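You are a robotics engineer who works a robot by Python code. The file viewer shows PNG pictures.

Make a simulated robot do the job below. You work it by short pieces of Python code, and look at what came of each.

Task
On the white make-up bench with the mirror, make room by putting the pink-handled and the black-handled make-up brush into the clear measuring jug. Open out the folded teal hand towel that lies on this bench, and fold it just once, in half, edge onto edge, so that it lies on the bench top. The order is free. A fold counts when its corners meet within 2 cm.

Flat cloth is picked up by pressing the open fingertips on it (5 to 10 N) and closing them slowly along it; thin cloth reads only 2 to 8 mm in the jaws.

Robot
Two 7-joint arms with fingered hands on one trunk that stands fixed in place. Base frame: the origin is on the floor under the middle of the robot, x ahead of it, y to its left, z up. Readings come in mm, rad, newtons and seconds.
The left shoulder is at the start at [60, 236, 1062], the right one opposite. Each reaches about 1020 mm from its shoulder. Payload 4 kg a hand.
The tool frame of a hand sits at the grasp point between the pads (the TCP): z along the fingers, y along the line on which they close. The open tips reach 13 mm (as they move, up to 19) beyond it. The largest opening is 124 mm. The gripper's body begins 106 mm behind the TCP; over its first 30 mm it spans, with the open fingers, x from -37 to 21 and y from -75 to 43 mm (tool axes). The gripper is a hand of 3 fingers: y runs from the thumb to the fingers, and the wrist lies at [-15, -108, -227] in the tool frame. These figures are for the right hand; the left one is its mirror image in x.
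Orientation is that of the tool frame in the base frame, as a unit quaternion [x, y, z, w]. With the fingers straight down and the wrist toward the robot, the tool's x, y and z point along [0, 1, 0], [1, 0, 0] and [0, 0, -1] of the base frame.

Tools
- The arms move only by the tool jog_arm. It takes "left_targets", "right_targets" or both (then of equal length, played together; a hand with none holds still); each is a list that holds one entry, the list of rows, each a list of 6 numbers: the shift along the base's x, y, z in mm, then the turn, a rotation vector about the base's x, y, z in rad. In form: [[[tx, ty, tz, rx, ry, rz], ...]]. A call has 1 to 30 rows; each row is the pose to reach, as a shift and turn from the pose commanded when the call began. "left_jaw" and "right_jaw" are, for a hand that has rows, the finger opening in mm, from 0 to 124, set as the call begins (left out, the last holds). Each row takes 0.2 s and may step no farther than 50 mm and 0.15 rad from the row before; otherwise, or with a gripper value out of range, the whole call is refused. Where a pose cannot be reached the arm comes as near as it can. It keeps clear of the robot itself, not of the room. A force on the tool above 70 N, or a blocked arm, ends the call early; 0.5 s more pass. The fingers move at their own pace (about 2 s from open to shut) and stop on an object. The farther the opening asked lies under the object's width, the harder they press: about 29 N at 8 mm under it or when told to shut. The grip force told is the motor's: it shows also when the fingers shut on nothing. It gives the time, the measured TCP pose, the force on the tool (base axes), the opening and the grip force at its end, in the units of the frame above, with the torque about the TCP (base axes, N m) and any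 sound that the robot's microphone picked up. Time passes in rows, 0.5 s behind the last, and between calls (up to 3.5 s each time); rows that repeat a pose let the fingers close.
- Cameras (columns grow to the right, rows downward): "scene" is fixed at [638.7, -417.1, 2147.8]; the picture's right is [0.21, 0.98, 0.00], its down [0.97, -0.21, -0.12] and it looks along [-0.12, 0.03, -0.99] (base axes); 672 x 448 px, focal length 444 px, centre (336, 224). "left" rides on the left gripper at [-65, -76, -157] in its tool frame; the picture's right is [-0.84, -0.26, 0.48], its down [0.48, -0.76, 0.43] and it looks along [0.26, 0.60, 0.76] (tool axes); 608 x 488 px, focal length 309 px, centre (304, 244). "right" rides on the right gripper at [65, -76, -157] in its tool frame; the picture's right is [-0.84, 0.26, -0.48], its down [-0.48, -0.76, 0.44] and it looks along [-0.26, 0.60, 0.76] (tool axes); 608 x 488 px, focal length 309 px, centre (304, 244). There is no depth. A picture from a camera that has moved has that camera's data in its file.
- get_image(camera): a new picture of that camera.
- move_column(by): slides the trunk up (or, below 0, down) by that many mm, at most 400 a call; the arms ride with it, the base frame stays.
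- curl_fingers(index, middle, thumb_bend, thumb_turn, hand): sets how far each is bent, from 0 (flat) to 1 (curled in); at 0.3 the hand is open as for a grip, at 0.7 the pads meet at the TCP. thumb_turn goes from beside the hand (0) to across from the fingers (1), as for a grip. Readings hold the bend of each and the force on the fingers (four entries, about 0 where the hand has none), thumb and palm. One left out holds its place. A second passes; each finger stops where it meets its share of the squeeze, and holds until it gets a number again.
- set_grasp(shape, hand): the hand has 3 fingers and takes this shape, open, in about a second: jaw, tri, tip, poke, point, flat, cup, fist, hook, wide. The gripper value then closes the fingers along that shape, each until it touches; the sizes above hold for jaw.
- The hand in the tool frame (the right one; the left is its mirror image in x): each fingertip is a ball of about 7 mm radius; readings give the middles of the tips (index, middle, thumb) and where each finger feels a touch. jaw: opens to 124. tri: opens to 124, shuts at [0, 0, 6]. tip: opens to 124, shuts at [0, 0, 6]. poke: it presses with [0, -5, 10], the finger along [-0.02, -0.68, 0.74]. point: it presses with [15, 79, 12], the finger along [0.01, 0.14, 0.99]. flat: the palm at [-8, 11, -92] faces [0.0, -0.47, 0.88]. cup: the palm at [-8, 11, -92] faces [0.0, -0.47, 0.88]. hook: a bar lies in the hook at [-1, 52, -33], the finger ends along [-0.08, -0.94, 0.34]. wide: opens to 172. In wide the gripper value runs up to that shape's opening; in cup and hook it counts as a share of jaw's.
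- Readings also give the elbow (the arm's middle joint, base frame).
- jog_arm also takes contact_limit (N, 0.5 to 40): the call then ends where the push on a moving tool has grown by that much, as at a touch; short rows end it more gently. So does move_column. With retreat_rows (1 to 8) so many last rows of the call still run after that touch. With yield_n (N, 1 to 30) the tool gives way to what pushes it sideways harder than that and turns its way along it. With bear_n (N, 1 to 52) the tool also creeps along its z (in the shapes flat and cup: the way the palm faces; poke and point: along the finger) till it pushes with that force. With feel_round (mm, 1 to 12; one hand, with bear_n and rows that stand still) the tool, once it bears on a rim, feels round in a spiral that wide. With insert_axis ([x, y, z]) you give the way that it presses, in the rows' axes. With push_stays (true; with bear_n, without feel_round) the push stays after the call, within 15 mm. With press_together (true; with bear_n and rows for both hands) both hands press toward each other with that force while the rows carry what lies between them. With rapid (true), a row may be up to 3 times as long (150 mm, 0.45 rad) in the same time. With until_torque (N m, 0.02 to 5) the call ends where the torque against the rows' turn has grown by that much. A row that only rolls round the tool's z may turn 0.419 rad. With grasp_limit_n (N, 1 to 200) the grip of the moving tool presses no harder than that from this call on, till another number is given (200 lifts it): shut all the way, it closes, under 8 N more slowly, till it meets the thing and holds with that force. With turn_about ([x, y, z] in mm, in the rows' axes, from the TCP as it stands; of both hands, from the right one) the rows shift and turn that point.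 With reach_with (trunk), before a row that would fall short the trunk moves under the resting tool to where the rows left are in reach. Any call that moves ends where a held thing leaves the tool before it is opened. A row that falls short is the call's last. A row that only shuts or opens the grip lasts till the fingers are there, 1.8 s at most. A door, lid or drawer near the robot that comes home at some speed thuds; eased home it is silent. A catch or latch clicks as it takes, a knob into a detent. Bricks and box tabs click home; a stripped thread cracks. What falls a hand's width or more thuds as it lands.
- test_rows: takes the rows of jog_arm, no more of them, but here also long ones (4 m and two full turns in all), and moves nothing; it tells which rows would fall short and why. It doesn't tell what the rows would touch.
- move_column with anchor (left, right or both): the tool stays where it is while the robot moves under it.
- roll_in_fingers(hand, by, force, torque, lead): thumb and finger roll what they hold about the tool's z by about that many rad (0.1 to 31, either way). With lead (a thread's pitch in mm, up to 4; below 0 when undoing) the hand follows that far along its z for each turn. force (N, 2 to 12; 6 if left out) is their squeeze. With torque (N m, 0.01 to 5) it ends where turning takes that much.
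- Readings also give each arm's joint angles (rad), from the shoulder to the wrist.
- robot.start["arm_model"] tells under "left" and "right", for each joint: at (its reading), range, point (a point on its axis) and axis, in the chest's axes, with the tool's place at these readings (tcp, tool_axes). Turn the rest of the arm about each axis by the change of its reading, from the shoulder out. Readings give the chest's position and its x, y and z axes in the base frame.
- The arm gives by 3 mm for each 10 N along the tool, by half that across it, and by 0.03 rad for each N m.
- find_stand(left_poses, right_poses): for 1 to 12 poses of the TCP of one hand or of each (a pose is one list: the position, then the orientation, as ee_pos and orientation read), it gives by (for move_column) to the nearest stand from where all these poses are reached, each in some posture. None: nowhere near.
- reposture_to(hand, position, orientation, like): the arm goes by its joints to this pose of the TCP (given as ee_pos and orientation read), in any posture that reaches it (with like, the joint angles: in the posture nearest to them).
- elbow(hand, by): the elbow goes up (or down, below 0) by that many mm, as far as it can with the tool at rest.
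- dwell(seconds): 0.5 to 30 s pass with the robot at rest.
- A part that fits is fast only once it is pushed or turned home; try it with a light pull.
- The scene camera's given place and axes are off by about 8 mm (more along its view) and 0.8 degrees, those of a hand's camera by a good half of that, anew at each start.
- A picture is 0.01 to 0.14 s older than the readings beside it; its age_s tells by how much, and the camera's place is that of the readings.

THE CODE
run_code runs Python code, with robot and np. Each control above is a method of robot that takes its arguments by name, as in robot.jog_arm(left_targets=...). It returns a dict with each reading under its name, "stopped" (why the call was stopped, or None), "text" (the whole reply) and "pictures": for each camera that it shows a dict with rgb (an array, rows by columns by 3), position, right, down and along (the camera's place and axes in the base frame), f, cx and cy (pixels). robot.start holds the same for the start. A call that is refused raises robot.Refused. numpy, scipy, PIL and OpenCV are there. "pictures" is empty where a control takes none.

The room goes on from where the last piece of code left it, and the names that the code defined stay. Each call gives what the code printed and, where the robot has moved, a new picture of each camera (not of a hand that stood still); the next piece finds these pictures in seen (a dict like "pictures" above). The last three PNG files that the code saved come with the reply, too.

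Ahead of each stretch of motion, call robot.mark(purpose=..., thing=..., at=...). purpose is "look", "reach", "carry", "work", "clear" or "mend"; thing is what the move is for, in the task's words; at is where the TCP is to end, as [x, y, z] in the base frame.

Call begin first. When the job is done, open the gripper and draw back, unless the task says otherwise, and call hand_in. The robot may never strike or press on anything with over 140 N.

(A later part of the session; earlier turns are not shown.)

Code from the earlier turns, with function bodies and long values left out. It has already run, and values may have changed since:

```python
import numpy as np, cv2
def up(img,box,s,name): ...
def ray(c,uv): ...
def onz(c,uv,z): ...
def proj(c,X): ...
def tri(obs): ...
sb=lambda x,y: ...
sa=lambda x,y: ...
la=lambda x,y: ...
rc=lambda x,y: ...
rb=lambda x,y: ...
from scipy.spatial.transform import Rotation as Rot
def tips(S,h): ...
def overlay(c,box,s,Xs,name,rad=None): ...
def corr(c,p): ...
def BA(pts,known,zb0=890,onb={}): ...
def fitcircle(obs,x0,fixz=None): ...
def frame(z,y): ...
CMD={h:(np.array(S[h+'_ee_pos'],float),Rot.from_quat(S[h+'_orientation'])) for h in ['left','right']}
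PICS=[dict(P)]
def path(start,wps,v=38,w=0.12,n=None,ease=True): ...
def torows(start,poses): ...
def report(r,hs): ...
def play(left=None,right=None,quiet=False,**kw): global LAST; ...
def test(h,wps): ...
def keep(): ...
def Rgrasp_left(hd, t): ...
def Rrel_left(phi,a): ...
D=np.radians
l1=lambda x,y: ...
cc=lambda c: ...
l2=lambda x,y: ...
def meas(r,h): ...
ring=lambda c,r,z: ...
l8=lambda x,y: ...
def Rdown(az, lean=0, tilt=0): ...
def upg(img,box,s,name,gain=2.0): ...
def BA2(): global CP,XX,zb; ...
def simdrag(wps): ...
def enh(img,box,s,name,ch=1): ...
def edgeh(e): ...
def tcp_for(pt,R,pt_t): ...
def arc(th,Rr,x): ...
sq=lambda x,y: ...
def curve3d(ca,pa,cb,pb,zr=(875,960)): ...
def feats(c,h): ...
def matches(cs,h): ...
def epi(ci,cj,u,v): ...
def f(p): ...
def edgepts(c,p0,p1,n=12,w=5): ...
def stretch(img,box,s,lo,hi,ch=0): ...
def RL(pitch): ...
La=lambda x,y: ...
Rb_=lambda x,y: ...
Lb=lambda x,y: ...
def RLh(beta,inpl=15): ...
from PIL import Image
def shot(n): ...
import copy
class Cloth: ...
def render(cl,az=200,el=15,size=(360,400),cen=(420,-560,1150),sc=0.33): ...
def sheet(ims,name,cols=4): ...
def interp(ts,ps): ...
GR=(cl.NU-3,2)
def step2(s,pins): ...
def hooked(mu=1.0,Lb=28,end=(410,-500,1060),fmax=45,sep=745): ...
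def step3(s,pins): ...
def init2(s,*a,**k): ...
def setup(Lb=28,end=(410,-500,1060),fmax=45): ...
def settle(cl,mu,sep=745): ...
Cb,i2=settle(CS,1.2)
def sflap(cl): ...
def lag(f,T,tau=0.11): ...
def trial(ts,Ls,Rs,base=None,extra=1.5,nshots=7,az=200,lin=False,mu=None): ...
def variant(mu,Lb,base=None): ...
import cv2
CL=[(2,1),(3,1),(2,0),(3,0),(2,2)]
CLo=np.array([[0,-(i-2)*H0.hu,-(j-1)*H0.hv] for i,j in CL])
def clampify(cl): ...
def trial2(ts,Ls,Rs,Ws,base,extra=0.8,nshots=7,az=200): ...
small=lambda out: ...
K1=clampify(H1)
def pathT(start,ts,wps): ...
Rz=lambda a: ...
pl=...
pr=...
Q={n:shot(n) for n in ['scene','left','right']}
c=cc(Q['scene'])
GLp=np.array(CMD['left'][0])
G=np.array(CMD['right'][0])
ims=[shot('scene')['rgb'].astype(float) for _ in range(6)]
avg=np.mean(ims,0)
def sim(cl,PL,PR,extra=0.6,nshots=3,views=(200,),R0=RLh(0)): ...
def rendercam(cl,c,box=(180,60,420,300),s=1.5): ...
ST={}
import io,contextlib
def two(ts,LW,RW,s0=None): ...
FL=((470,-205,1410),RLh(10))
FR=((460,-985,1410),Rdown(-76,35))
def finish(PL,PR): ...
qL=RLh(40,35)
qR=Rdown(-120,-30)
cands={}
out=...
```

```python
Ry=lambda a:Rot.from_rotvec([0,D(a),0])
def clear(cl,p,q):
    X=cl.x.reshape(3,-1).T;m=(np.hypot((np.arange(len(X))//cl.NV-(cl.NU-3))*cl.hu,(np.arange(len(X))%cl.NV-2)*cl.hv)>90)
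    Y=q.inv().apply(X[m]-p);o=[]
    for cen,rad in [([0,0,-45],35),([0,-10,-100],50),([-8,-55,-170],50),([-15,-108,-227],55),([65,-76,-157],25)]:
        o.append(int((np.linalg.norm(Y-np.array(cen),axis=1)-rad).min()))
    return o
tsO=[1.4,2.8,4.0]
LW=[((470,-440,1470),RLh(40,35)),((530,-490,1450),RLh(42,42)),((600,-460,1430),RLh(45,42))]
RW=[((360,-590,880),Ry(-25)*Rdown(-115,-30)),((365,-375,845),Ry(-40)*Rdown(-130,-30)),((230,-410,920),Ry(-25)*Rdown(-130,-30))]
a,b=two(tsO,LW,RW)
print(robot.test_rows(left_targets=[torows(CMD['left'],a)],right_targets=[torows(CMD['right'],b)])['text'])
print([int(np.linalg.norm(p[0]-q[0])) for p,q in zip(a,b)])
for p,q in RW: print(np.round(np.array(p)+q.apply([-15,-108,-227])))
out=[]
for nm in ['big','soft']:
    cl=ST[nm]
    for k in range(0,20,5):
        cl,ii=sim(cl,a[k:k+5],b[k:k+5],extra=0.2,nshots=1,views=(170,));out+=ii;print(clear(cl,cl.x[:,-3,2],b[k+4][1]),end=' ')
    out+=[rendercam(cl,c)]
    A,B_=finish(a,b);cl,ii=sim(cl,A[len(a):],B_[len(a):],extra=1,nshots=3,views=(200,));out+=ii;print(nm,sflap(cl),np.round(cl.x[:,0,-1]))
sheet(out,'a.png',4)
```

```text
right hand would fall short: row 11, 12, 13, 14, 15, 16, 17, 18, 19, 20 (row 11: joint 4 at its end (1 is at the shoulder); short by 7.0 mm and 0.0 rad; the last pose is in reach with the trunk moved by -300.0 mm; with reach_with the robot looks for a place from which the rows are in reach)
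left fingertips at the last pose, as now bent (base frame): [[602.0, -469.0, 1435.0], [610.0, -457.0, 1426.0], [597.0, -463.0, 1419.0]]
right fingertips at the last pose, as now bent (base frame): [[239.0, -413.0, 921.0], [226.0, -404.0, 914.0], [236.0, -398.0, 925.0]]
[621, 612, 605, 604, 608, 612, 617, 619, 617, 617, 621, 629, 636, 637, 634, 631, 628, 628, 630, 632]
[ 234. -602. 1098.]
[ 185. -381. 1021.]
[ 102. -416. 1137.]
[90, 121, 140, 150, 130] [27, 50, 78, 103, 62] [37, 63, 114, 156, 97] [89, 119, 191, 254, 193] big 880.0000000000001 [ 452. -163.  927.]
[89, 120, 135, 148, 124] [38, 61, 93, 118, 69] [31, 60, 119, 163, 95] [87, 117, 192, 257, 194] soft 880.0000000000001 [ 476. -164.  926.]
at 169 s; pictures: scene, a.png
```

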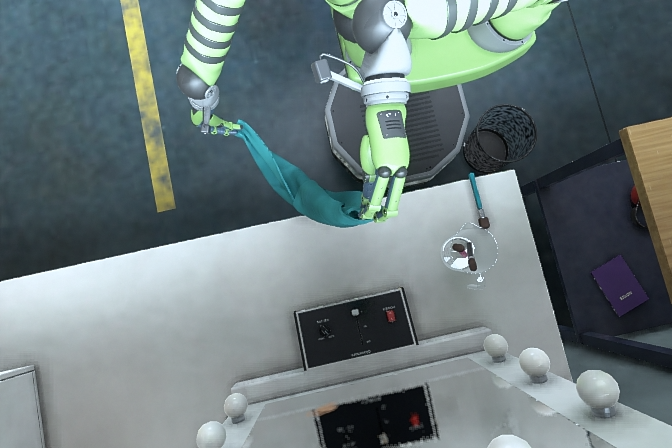

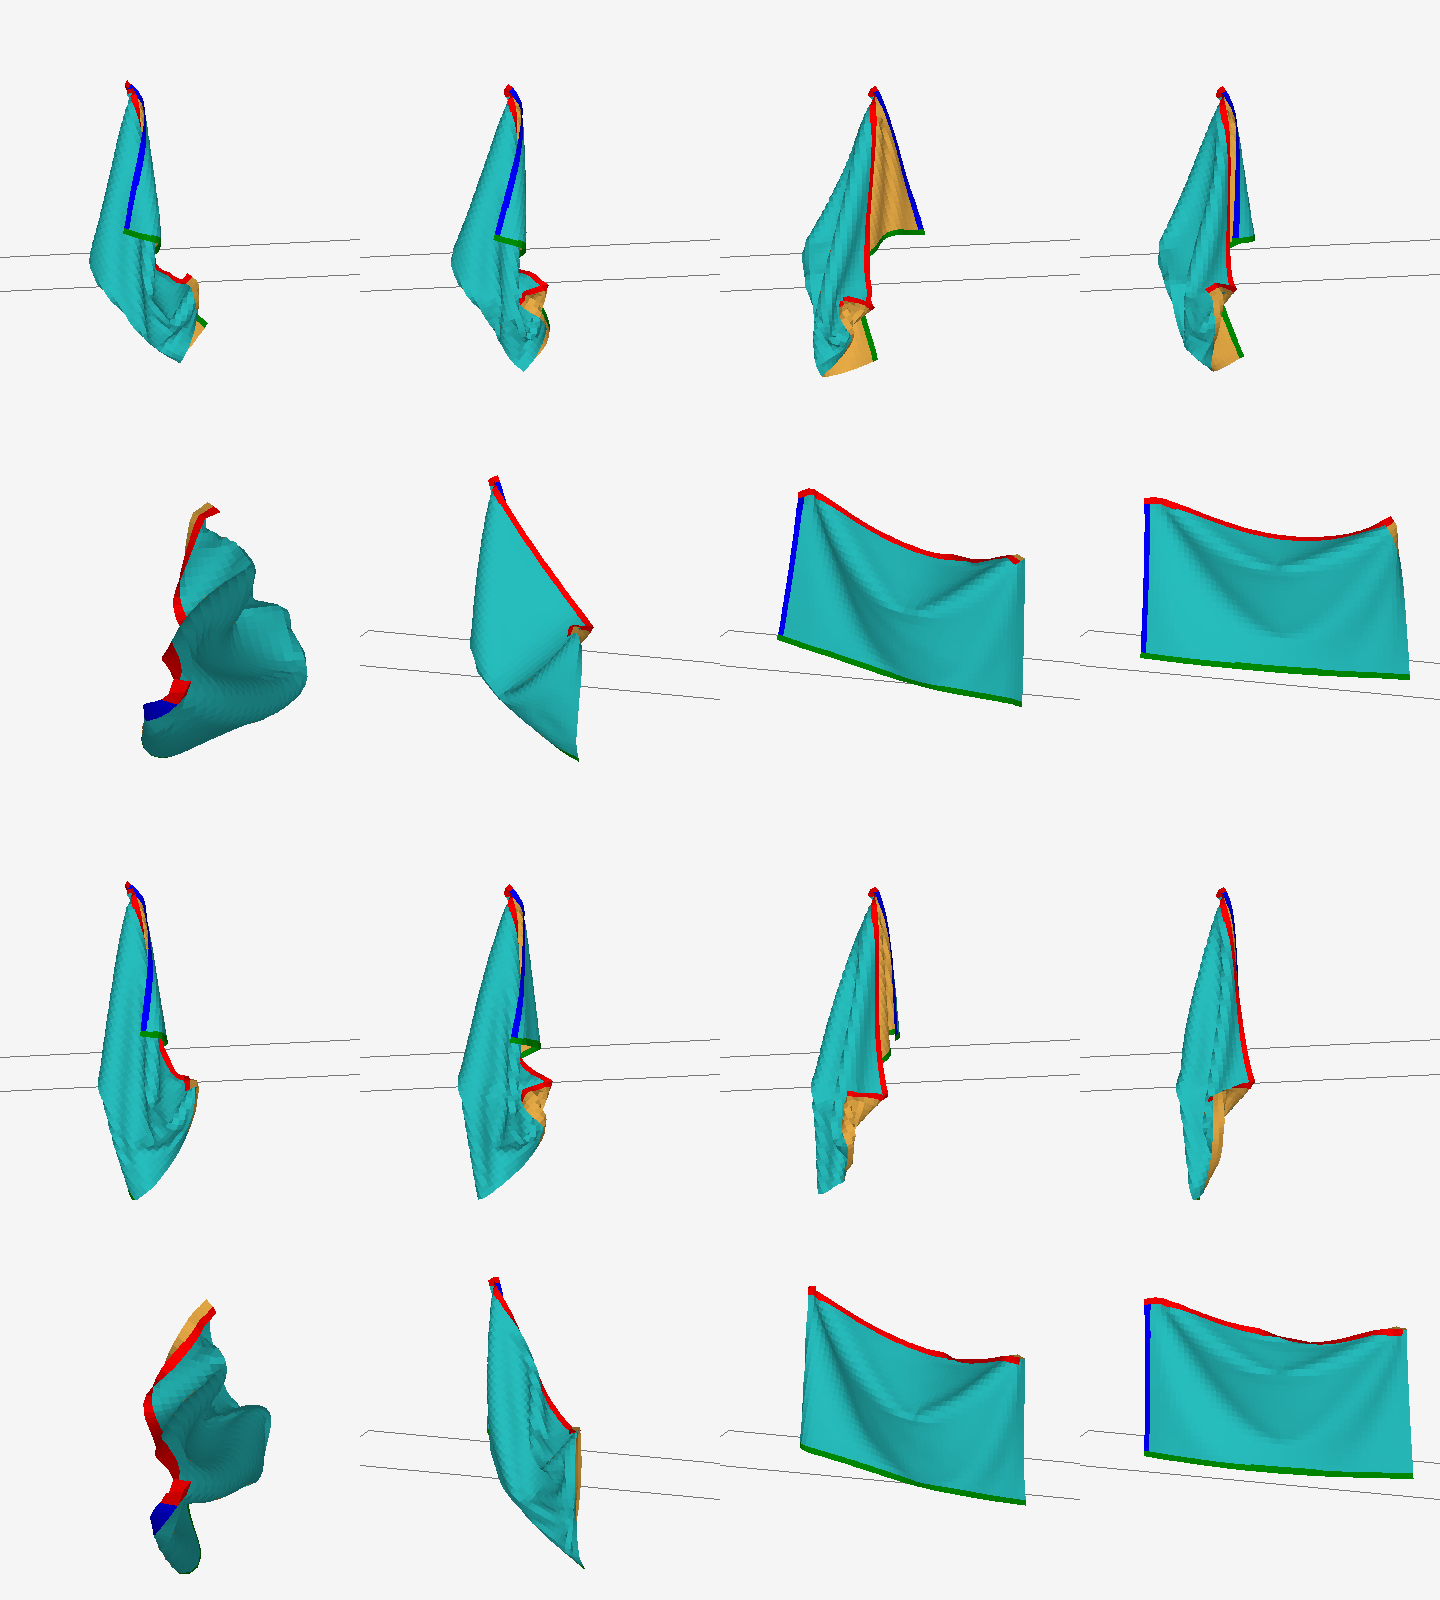

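```python
RW=[((355,-590,880),Rdown(-122,-55)),((360,-380,840),Rdown(-140,-75)),((245,-420,905),Rdown(-130,-68))]
a,b=two(tsO,LW,RW)
print(robot.test_rows(left_targets=[torows(CMD['left'],a)],right_targets=[torows(CMD['right'],b)])['text'])
print([int(np.linalg.norm(p[0]-q[0])) for p,q in zip(a,b)])
print(np.linalg.norm(np.diff([p for p,_ in b],axis=0),axis=1).max())
for p,q in RW: print(np.round(np.array(p)+q.apply([-15,-108,-227])),np.round(np.array(p)+q.apply([65,-76,-157])))
out=[]
for nm in ['big']:
    cl=ST[nm]
    for k in range(0,20,4):
        cl,ii=sim(cl,a[k:k+4],b[k:k+4],extra=0.2,nshots=1,views=(170,));out+=ii;print(clear(cl,cl.x[:,-3,2],b[k+3][1]),end=' ')
    A,B_=finish(a,b);cl,ii=sim(cl,A[len(a):],B_[len(a):],extra=1,nshots=3,views=(200,));out+=ii;print(nm,sflap(cl),np.round(cl.x[:,0,-1]))
sheet(out,'a.png',4)
```

```text
every row is in reach
left fingertips at the last pose, as now bent (base frame): [[602.0, -469.0, 1435.0], [610.0, -457.0, 1426.0], [597.0, -463.0, 1419.0]]
right fingertips at the last pose, as now bent (base frame): [[254.0, -421.0, 904.0], [240.0, -411.0, 902.0], [250.0, -410.0, 915.0]]
[621, 612, 605, 604, 608, 613, 618, 621, 620, 621, 626, 634, 641, 642, 640, 637, 634, 633, 634, 635]
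49.728577326245976
[ 277. -687. 1099.] [ 365. -697. 1032.]
[ 204. -491. 1003.] [ 301. -515.  954.]
[ 124. -541. 1090.] [ 220. -551. 1034.]
[91, 121, 175, 186, 168] [83, 116, 150, 167, 175] [44, 66, 114, 132, 103] [50, 65, 132, 177, 126] [79, 103, 171, 233, 167] big 880.0000000000001 [ 444. -163.  927.]
at 169 s; pictures: scene, a.png
```

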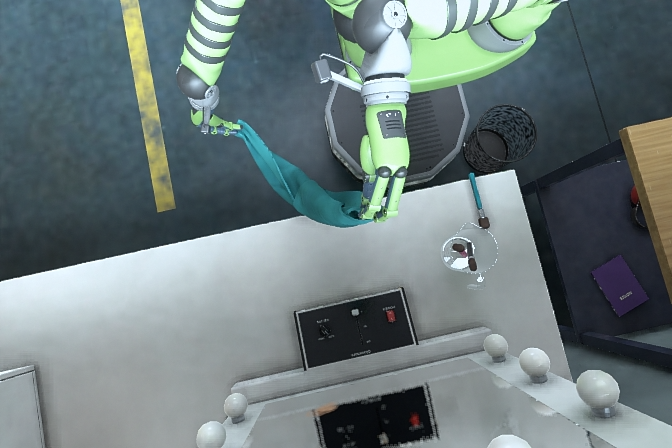

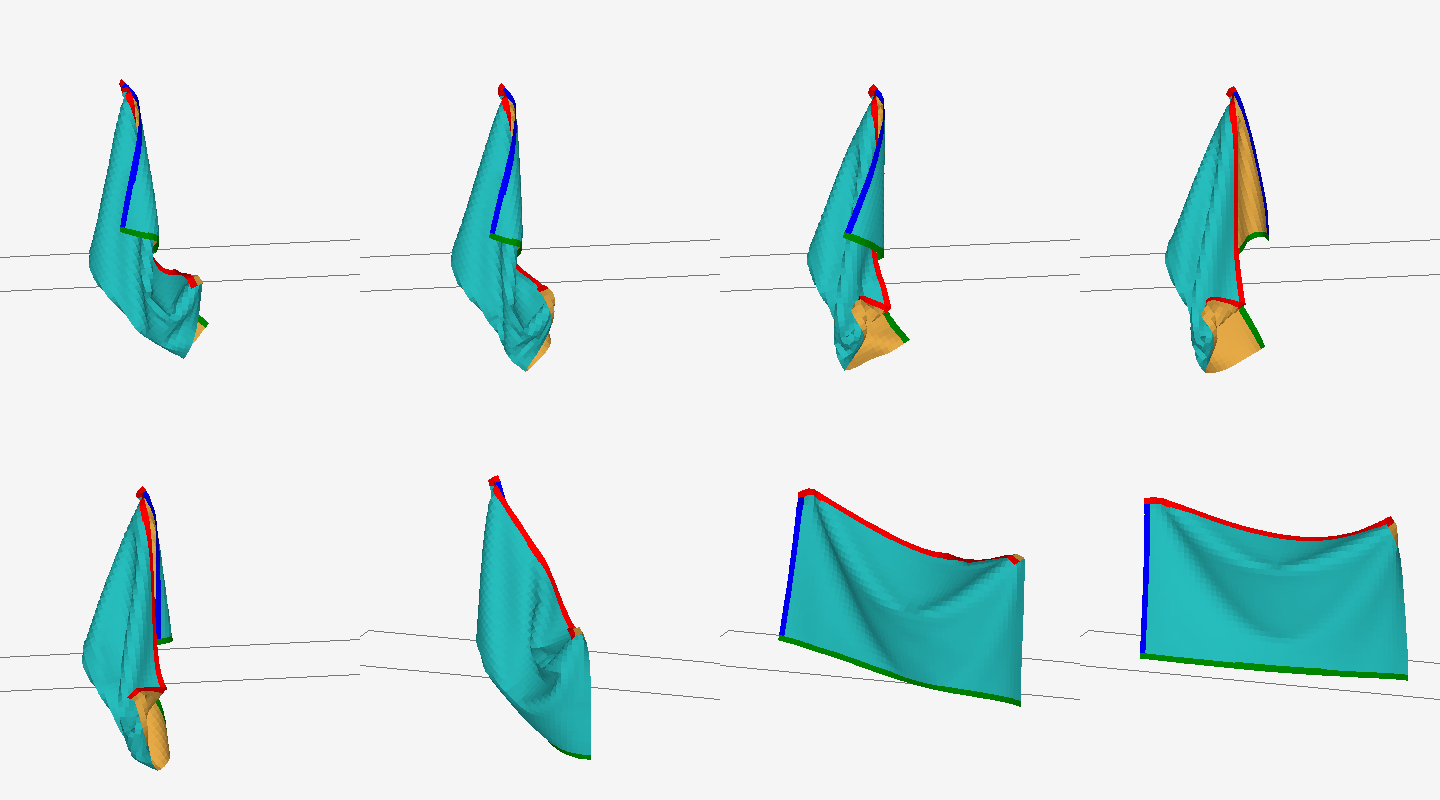

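```python
a,b=two([1.4,3.0,4.2],LW,RW)
robot.mark(purpose='mend',thing='teal hand towel',at=b[-1][0].tolist())
r=play(left=a,right=b)
```

```text
stopped: None t 174.1
left pos [599.5, -460.4, 1433.1] F [-1.3, 0.4, -1.9] w 0.3 gf 14.0 ff [0.1, 0.1, 0.0, 0.1, 0.1, 0.0]
   tips [[-8.8, 5.0, 4.6], [9.2, 2.9, 5.8], [1.8, -11.0, 8.1]] q [-0.827, 0.958, 0.464, 1.037, -2.094, 0.707, 2.082] elb [281.0, 53.9, 1439.9]
right pos [244.4, -419.3, 906.9] F [1.0, 0.8, -1.1] w 0.1 gf 16.4 ff [0.0, 0.1, 0.1, 0.1, 0.0, 0.0]
   tips [[7.8, 0.1, 5.9], [-8.7, 2.3, 4.8], [-2.8, -11.1, 7.2]] q [1.908, 0.316, 0.583, 2.505, 0.457, 0.414, 0.435] elb [29.2, -504.5, 1453.7]
at 174 s; pictures: scene, right, left
```

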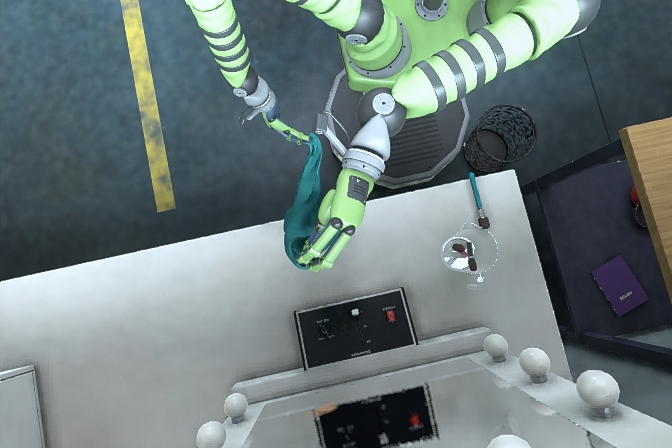

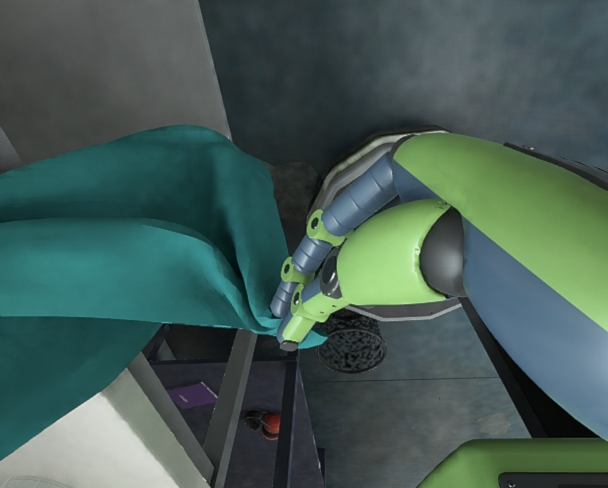

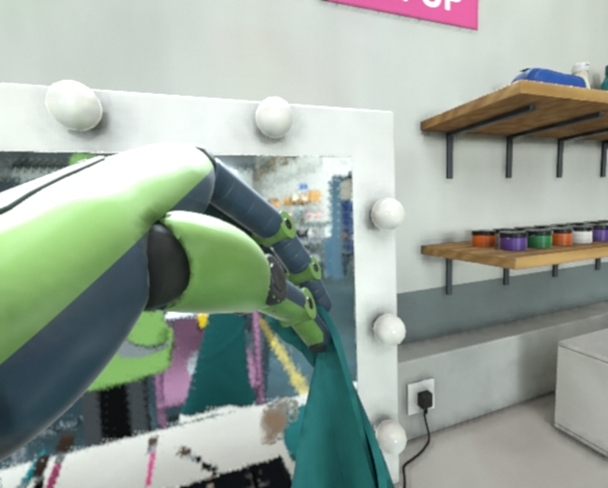

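```python
P=keep();Q={n:shot(n) for n in ['scene','left','right']}
avg=np.mean([shot('scene')['rgb'].astype(float) for _ in range(6)],0)
enh(avg,(255,115,365,285),6,'a.png')
enh(Q['left']['rgb'],(260,280,440,488),5,'b.png')
enh(Q['right']['rgb'],(0,100,340,488),3,'c.png')
```

```text
at 176 s; pictures: a.png, b.png, c.png
```

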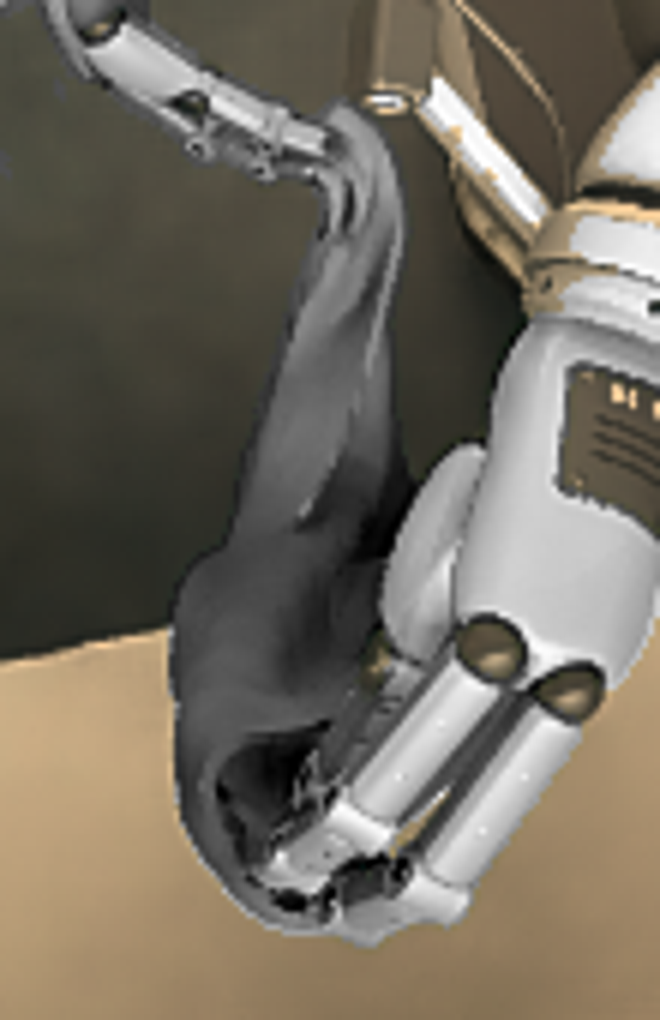

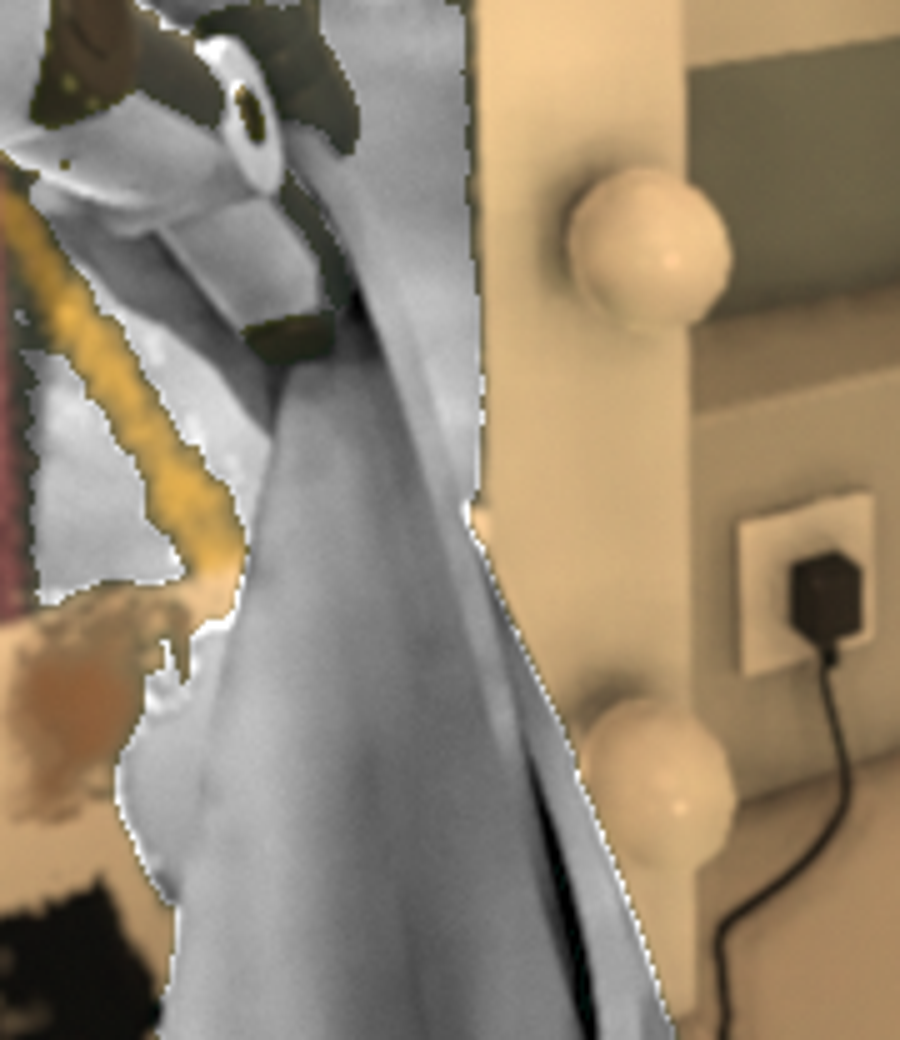

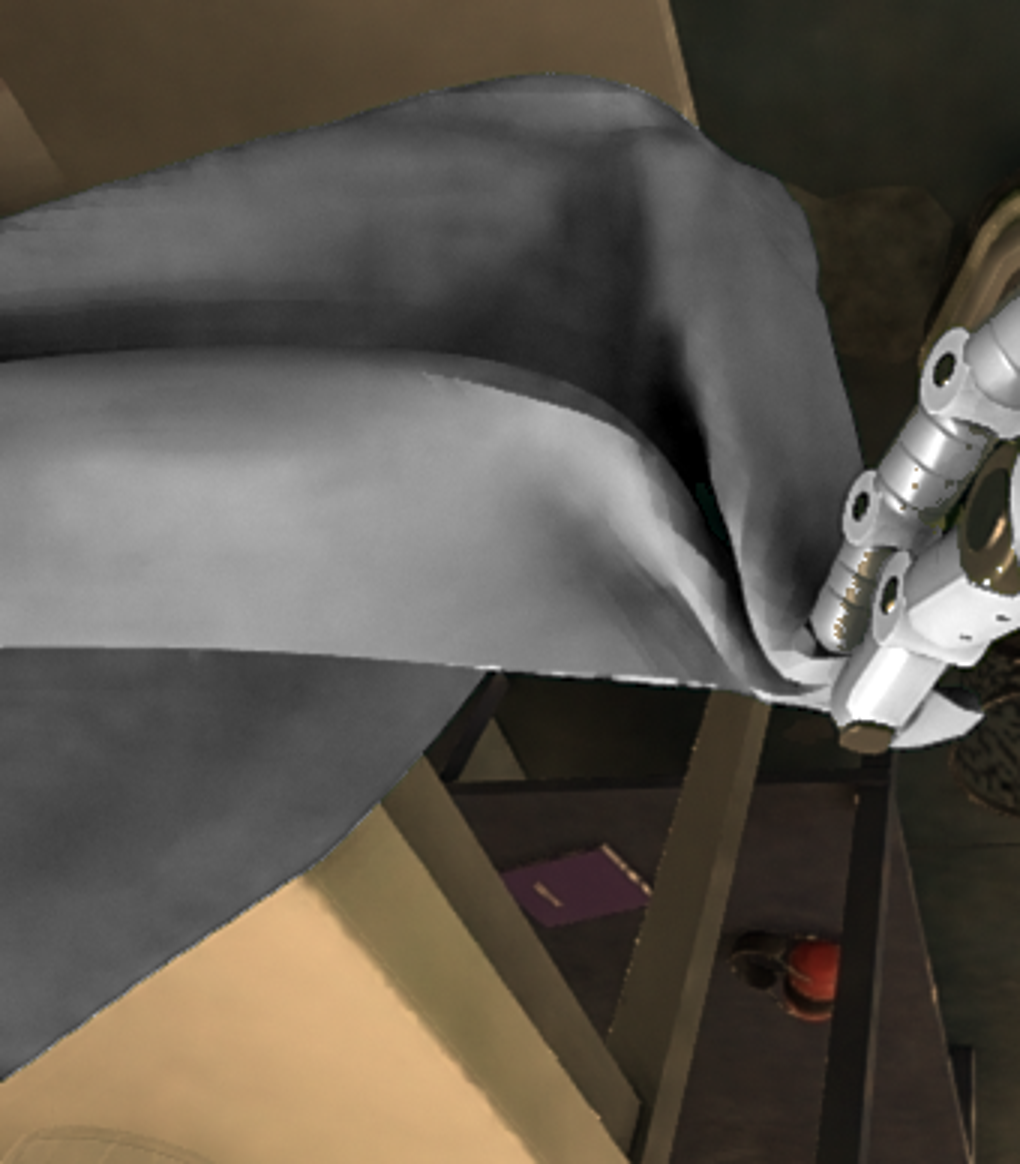

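```python
avg=np.mean([shot('scene')['rgb'].astype(float) for _ in range(12)],0)
def dark(img,box,s,name,lo=None,hi=None):
    x0,y0,x1,y1=box;a=img[y0:y1,x0:x1].astype(float);g=a[...,1]+a[...,2];m=(a[...,1]-a[...,0]>25)&(a[...,2]-a[...,0]>30)&(abs(a[...,1]-a[...,2])<20)
    l,h=np.percentile(g[m],[2,85]);l=lo or l;h=hi or h
    o=np.clip((g-l)/(h-l),0,1)*255;Image.fromarray(o.astype(np.uint8)).resize(((x1-x0)*s,(y1-y0)*s),Image.BICUBIC).save(name);print(l,h)
dark(avg,(275,170,345,280),10,'a.png')
clb,_=sim(ST['big'],a,b,extra=1,nshots=1);cls,_=sim(ST['soft'],a,b,extra=1,nshots=1)
sheet([rendercam(clb,c,(255,115,0,0),2.3),rendercam(cls,c,(255,115,0,0),2.3)],'b.png',2)
```

```text
88.78833333333333 238.08333333333334
at 176 s; pictures: a.png, b.png
```

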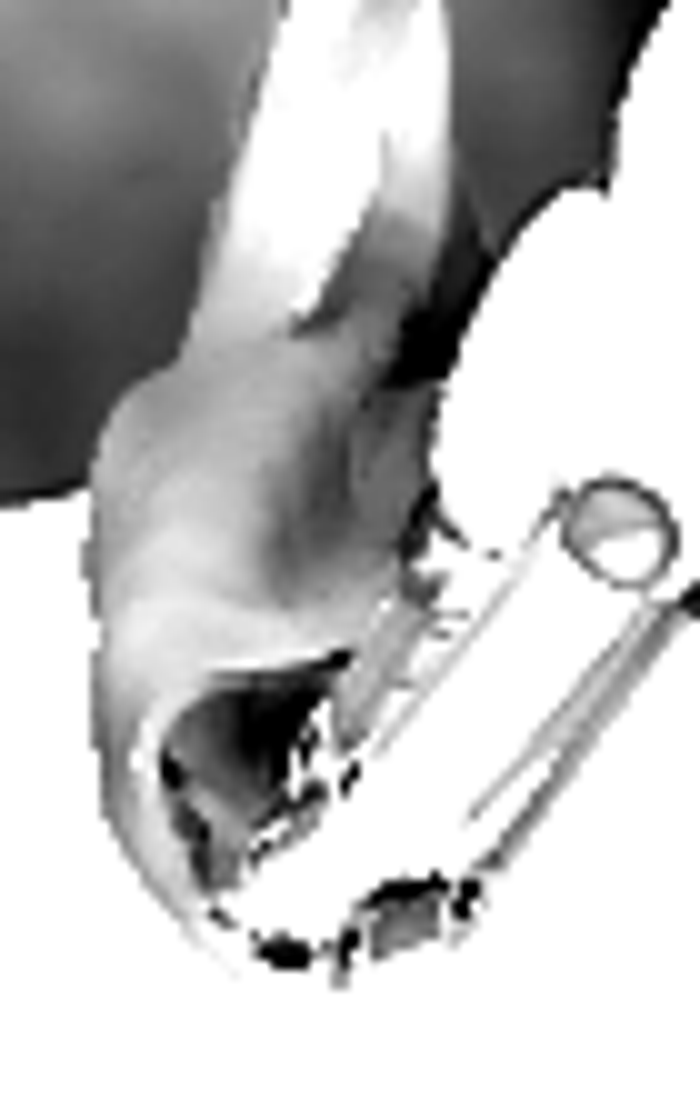

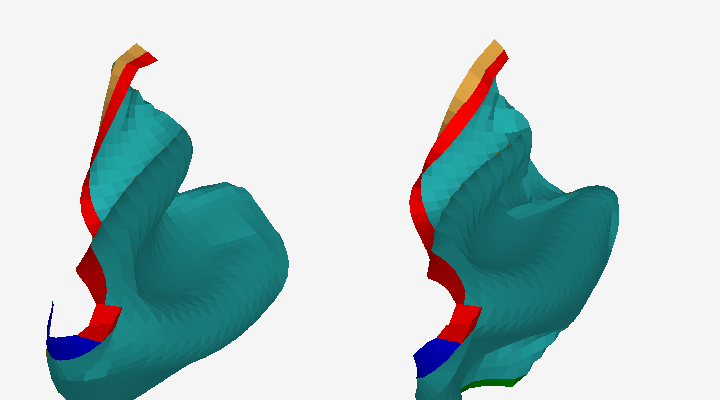

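```python
def overcam(cl,pic,s=2):
    c_=cc(pic);im=cv2.resize(pic['rgb'],None,fx=s,fy=s,interpolation=cv2.INTER_CUBIC).copy()
    def pj(A):
        r_=A.T-np.array(c_['position']);z=np.maximum(r_@np.array(c_['along']),20)
        return (np.stack([c_['cx']+c_['f']*(r_@np.array(c_['right']))/z,c_['cy']+c_['f']*(r_@np.array(c_['down']))/z],-1)*s).astype(np.int32)
    for A,col in [(cl.x[:,:,0],(255,0,0)),(cl.x[:,0,:],(0,0,255)),(cl.x[:,:,-1],(0,160,0)),(cl.x[:,-1,:],(255,160,0))]:
        cv2.polylines(im,[pj(A)],False,col,2)
    return im
for k,d in enumerate(PICS[-8:]): print(k-8,list(d.keys()),[np.round(v['position']).tolist() for v in d.values()])
Image.fromarray(overcam(K1,PICS[-3]['left'])).save('a.png')
Image.fromarray(overcam(clb,Q['right'])).save('b.png')
```

```text
-8 ['scene', 'right', 'left'] [[639.0, -417.0, 2148.0], [606.0, -373.0, 1363.0], [324.0, -224.0, 1163.0]]
-7 ['scene', 'right', 'left'] [[639.0, -417.0, 2148.0], [606.0, -373.0, 1363.0], [385.0, -260.0, 1147.0]]
-6 ['scene', 'right', 'left'] [[639.0, -417.0, 2148.0], [544.0, -831.0, 1097.0], [387.0, -260.0, 1147.0]]
-5 ['scene', 'right', 'left'] [[639.0, -417.0, 2148.0], [512.0, -805.0, 1201.0], [364.0, -256.0, 1486.0]]
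-4 ['scene', 'right', 'left'] [[639.0, -417.0, 2148.0], [487.0, -820.0, 1497.0], [394.0, -228.0, 1578.0]]
-3 ['scene', 'right', 'left'] [[639.0, -417.0, 2148.0], [465.0, -818.0, 1498.0], [375.0, -274.0, 1578.0]]
-2 ['scene', 'right', 'left'] [[639.0, -417.0, 2148.0], [270.0, -623.0, 1191.0], [398.0, -384.0, 1576.0]]
-1 ['scene', 'right', 'left'] [[639.0, -417.0, 2148.0], [221.0, -550.0, 1036.0], [433.0, -404.0, 1491.0]]
at 176 s; pictures: a.png, b.png
```

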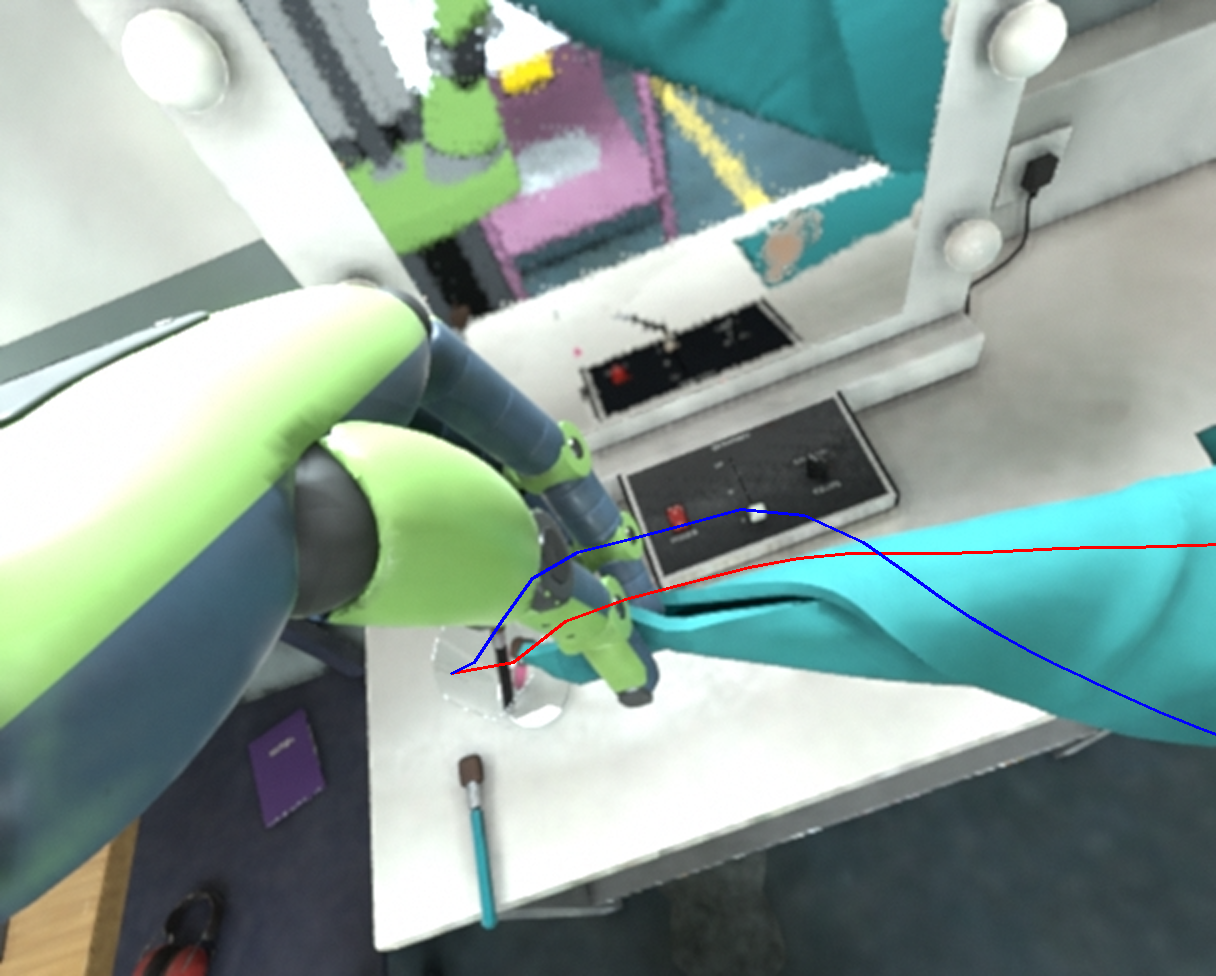

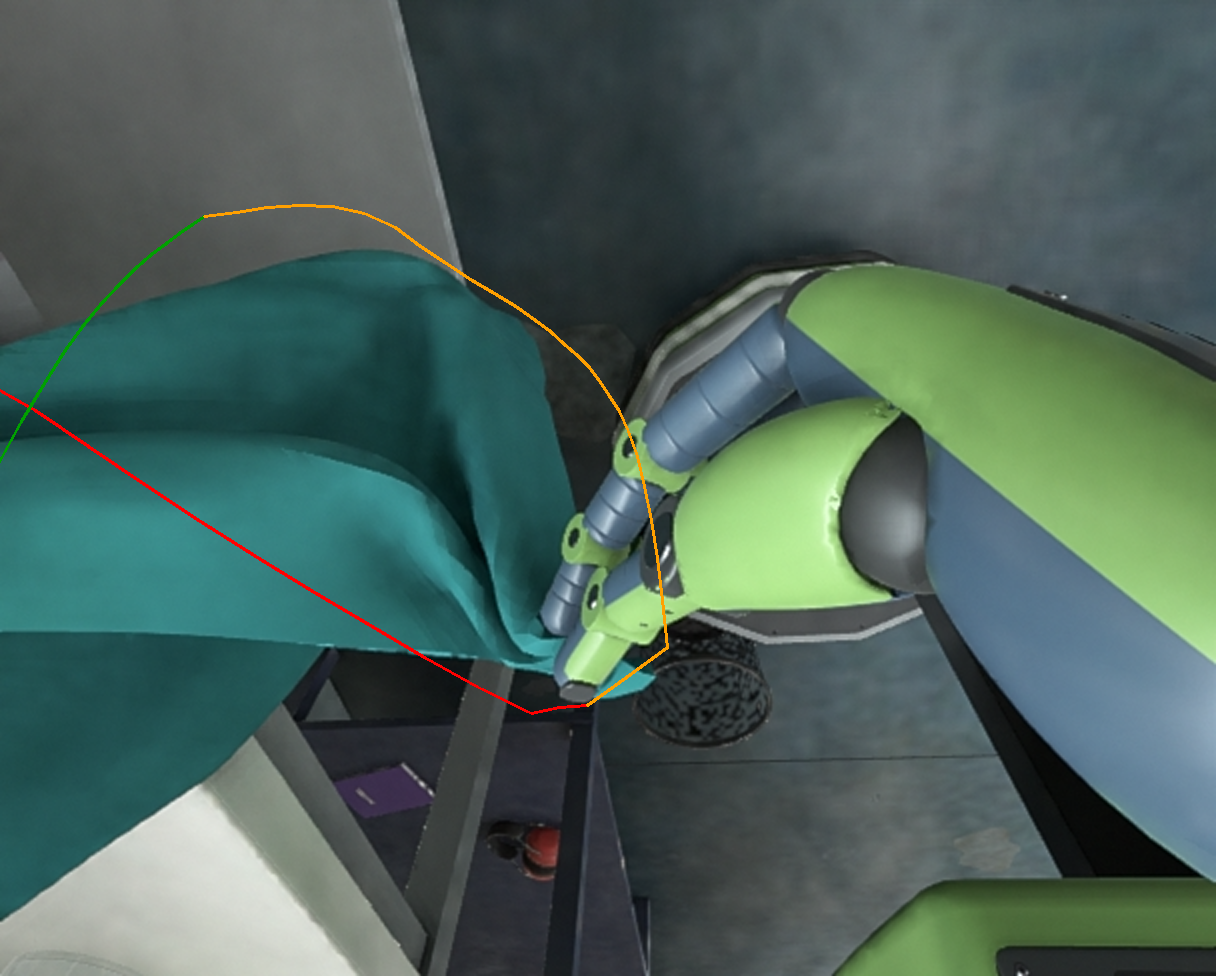

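```python
from scipy.optimize import minimize
cr,cd,ca=np.array([-0.84,0.26,-0.48]),np.array([-0.48,-0.76,0.44]),np.array([-0.26,0.60,0.76])
def px(p,q,X):
    v=q.inv().apply(np.array(X,float)-p)-np.array([65,-76,-157]);z=v@ca;return np.array([304+309*(v@cr)/z,244+309*(v@cd)/z]),z
pts=[(440,-440,880),(470,-380,1000),(470,-520,1000),(530,-460,1250)]
p0=np.array([235,-470,915.])
def cost(w):
    q=Rot.from_rotvec(w)*CMD['right'][1];e=np.linalg.norm(w)
    for X in pts:
        uv,z=px(p0,q,X)
        if z<30: e+=10+abs(z)/50;continue
        e+=(max(0,25-uv[0])+max(0,uv[0]-265)+max(0,20-uv[1])+max(0,uv[1]-468))/50
    return e
best=min((minimize(cost,np.random.randn(3)*0.6,method='Nelder-Mead') for _ in range(30)),key=lambda s:s.fun)
qv=Rot.from_rotvec(best.x)*CMD['right'][1];print(best.fun,best.x,[np.round(px(p0,qv,X)[0]) for X in pts],np.round(qv.as_matrix(),2),np.round(p0+qv.apply([-15,-108,-227])))
pv=path(CMD['right'],[(p0,qv)],w=0.14);print(len(pv));print(robot.test_rows(right_targets=[torows(CMD['right'],pv)])['text'])
```

```text
1.0157209220187517 [ 0.50159113 -0.77781654 -0.41844565] [array([236., 231.]), array([212., 327.]), array([103., 283.]), array([ 25., 468.])] [[ 0.38  0.49  0.78]
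 [-0.92  0.15  0.36]
 [ 0.06 -0.86  0.51]] [  -2. -553.  892.]
10
every row is in reach
right fingertips at the last pose, as now bent (base frame): [[243.0, -475.0, 919.0], [237.0, -459.0, 917.0], [234.0, -466.0, 930.0]]
at 176 s; pictures: scene
```

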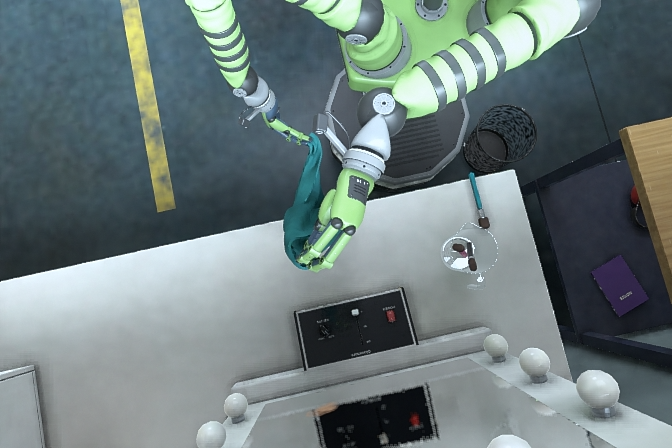

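```python
cR=cc(PICS[-2]['right']);cS=cc(PICS[-2]['scene'])
print('leg foot',np.round(onz(cR,(413,411),0)),'scene',np.round(onz(cS,(208,13),0)))
for uv in [(453,440),(476,310)]:
    print([np.round(onz(cR,uv,z)) for z in (150,250,350)])
up(PICS[-2]['right']['rgb'],(380,260,608,488),4,'a.png')
up(Q['scene']['rgb'],(100,0,350,120),4,'b.png')
```

```text
leg foot [-778.  -88.    0.] scene [-818. -771.    0.]
[array([-873.,  -54.,  150.]), array([-764., -109.,  250.]), array([-654., -163.,  350.])]
[array([-857., -601.,  150.]), array([-748., -603.,  250.]), array([-640., -605.,  350.])]
at 176 s; pictures: a.png, b.png
```

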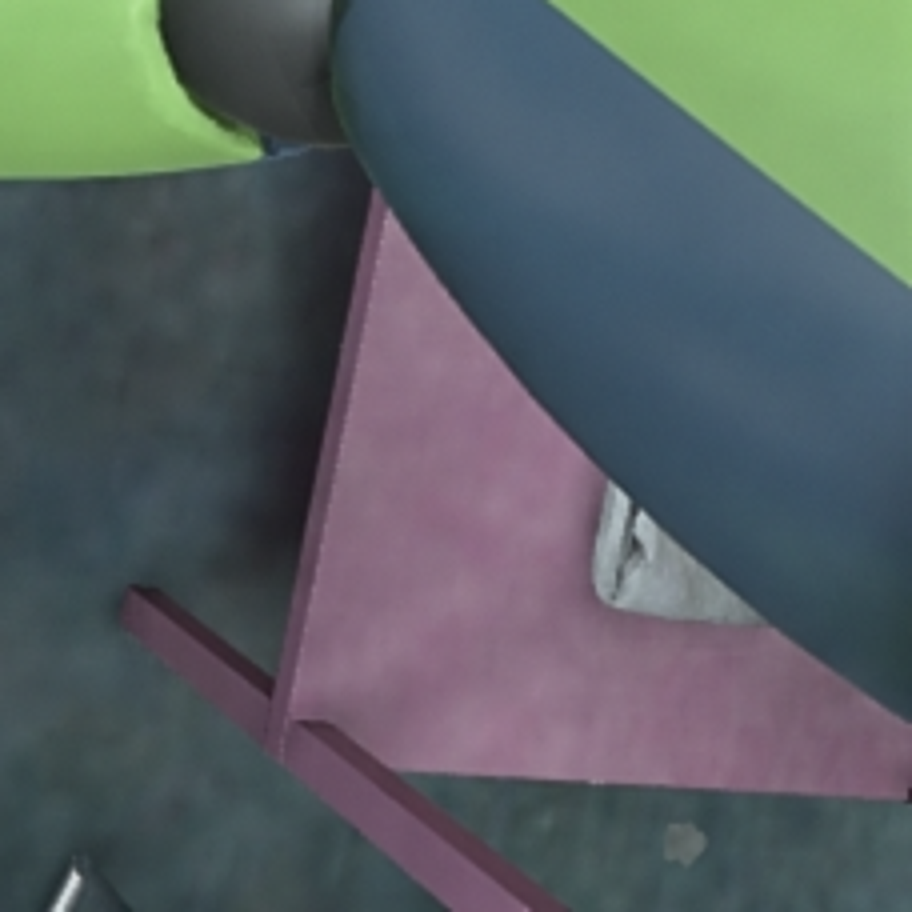

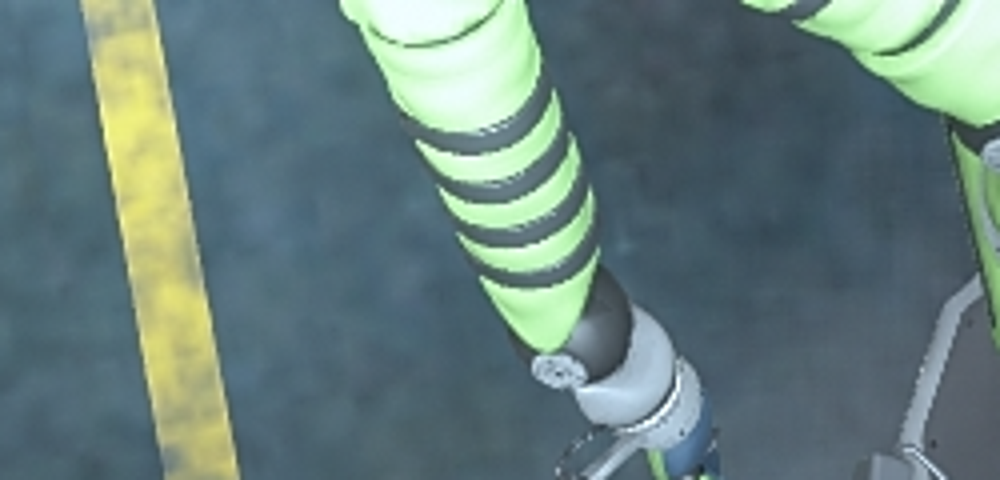

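```python
p0=np.array([245,-455,910.]);pv=path(CMD['right'],[(p0,qv)],w=0.14)
robot.mark(purpose='look',thing='teal hand towel',at=p0.tolist())
r=play(right=pv)
```

```text
stopped: None t 178.1
right pos [244.2, -455.2, 911.6] F [0.7, 0.5, 1.0] w 0.1 gf 16.4 ff [0.1, 0.0, 0.0, 0.0, 0.0, 0.0]
   tips [[7.7, 0.6, 4.8], [-8.7, 2.3, 4.8], [-2.8, -11.1, 7.2]] q [1.96, 0.911, 0.265, 2.243, 0.979, 1.164, -0.271] elb [-58.1, -605.8, 1251.9]
at 178 s; pictures: scene, right
```

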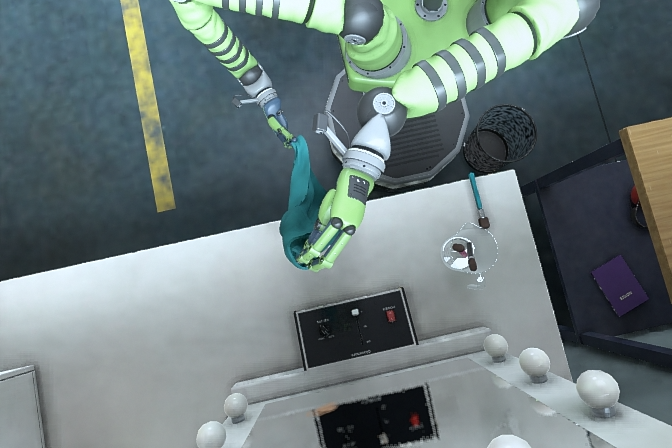

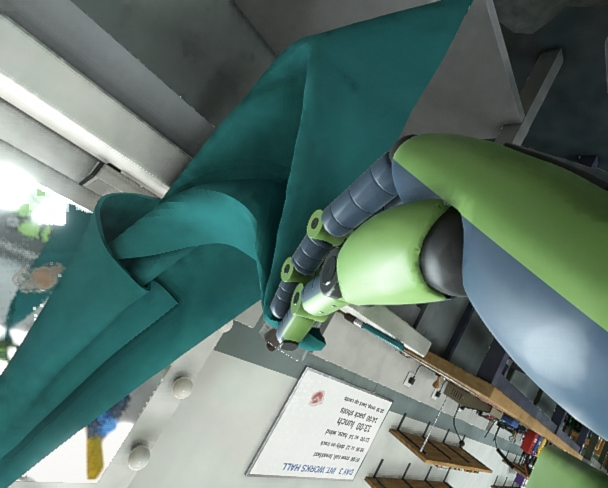

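```python
P=keep();Q={n:shot(n) for n in ['scene','left','right']}
def virt(pic,look,f=600,size=(900,1100),avg=None):
    c_=cc(pic);pos=np.array(c_['position']);al=np.array(look,float)-pos;al/=np.linalg.norm(al);rt=np.cross(al,[0,0,1]);rt/=np.linalg.norm(rt);dn=np.cross(al,rt)
    u,v=np.meshgrid(np.arange(size[0])-size[0]/2,np.arange(size[1])-size[1]/2);d=al+u[...,None]/f*rt+v[...,None]/f*dn
    z=np.maximum(d@np.array(c_['along']),1e-3);mx=(c_['cx']+c_['f']*(d@np.array(c_['right']))/z).astype(np.float32);my=(c_['cy']+c_['f']*(d@np.array(c_['down']))/z).astype(np.float32)
    im=cv2.remap(pic['rgb'] if avg is None else avg.astype(np.float32),mx,my,cv2.INTER_CUBIC)
    return im,dict(position=pos,along=al,right=rt,down=dn,f=f,cx=size[0]/2,cy=size[1]/2)
av=np.mean([shot('right')['rgb'].astype(float) for _ in range(6)],0)
im,vc=virt(Q['right'],(480,-460,1020),f=900,size=(900,1300),avg=av)
Image.fromarray(np.clip(im*1.5,0,255).astype(np.uint8)).save('a.png');print(vc)
```

```text
{'position': array([ 108.86630975, -576.88601281,  902.13103998]), 'along': array([0.91285053, 0.28749602, 0.2899137 ]), 'right': array([ 0.30039724, -0.95381418,  0.        ]), 'down': array([ 0.2765238 ,  0.08708928, -0.95705279]), 'f': 900, 'cx': 450.0, 'cy': 650.0}
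at 178 s; pictures: a.png
```

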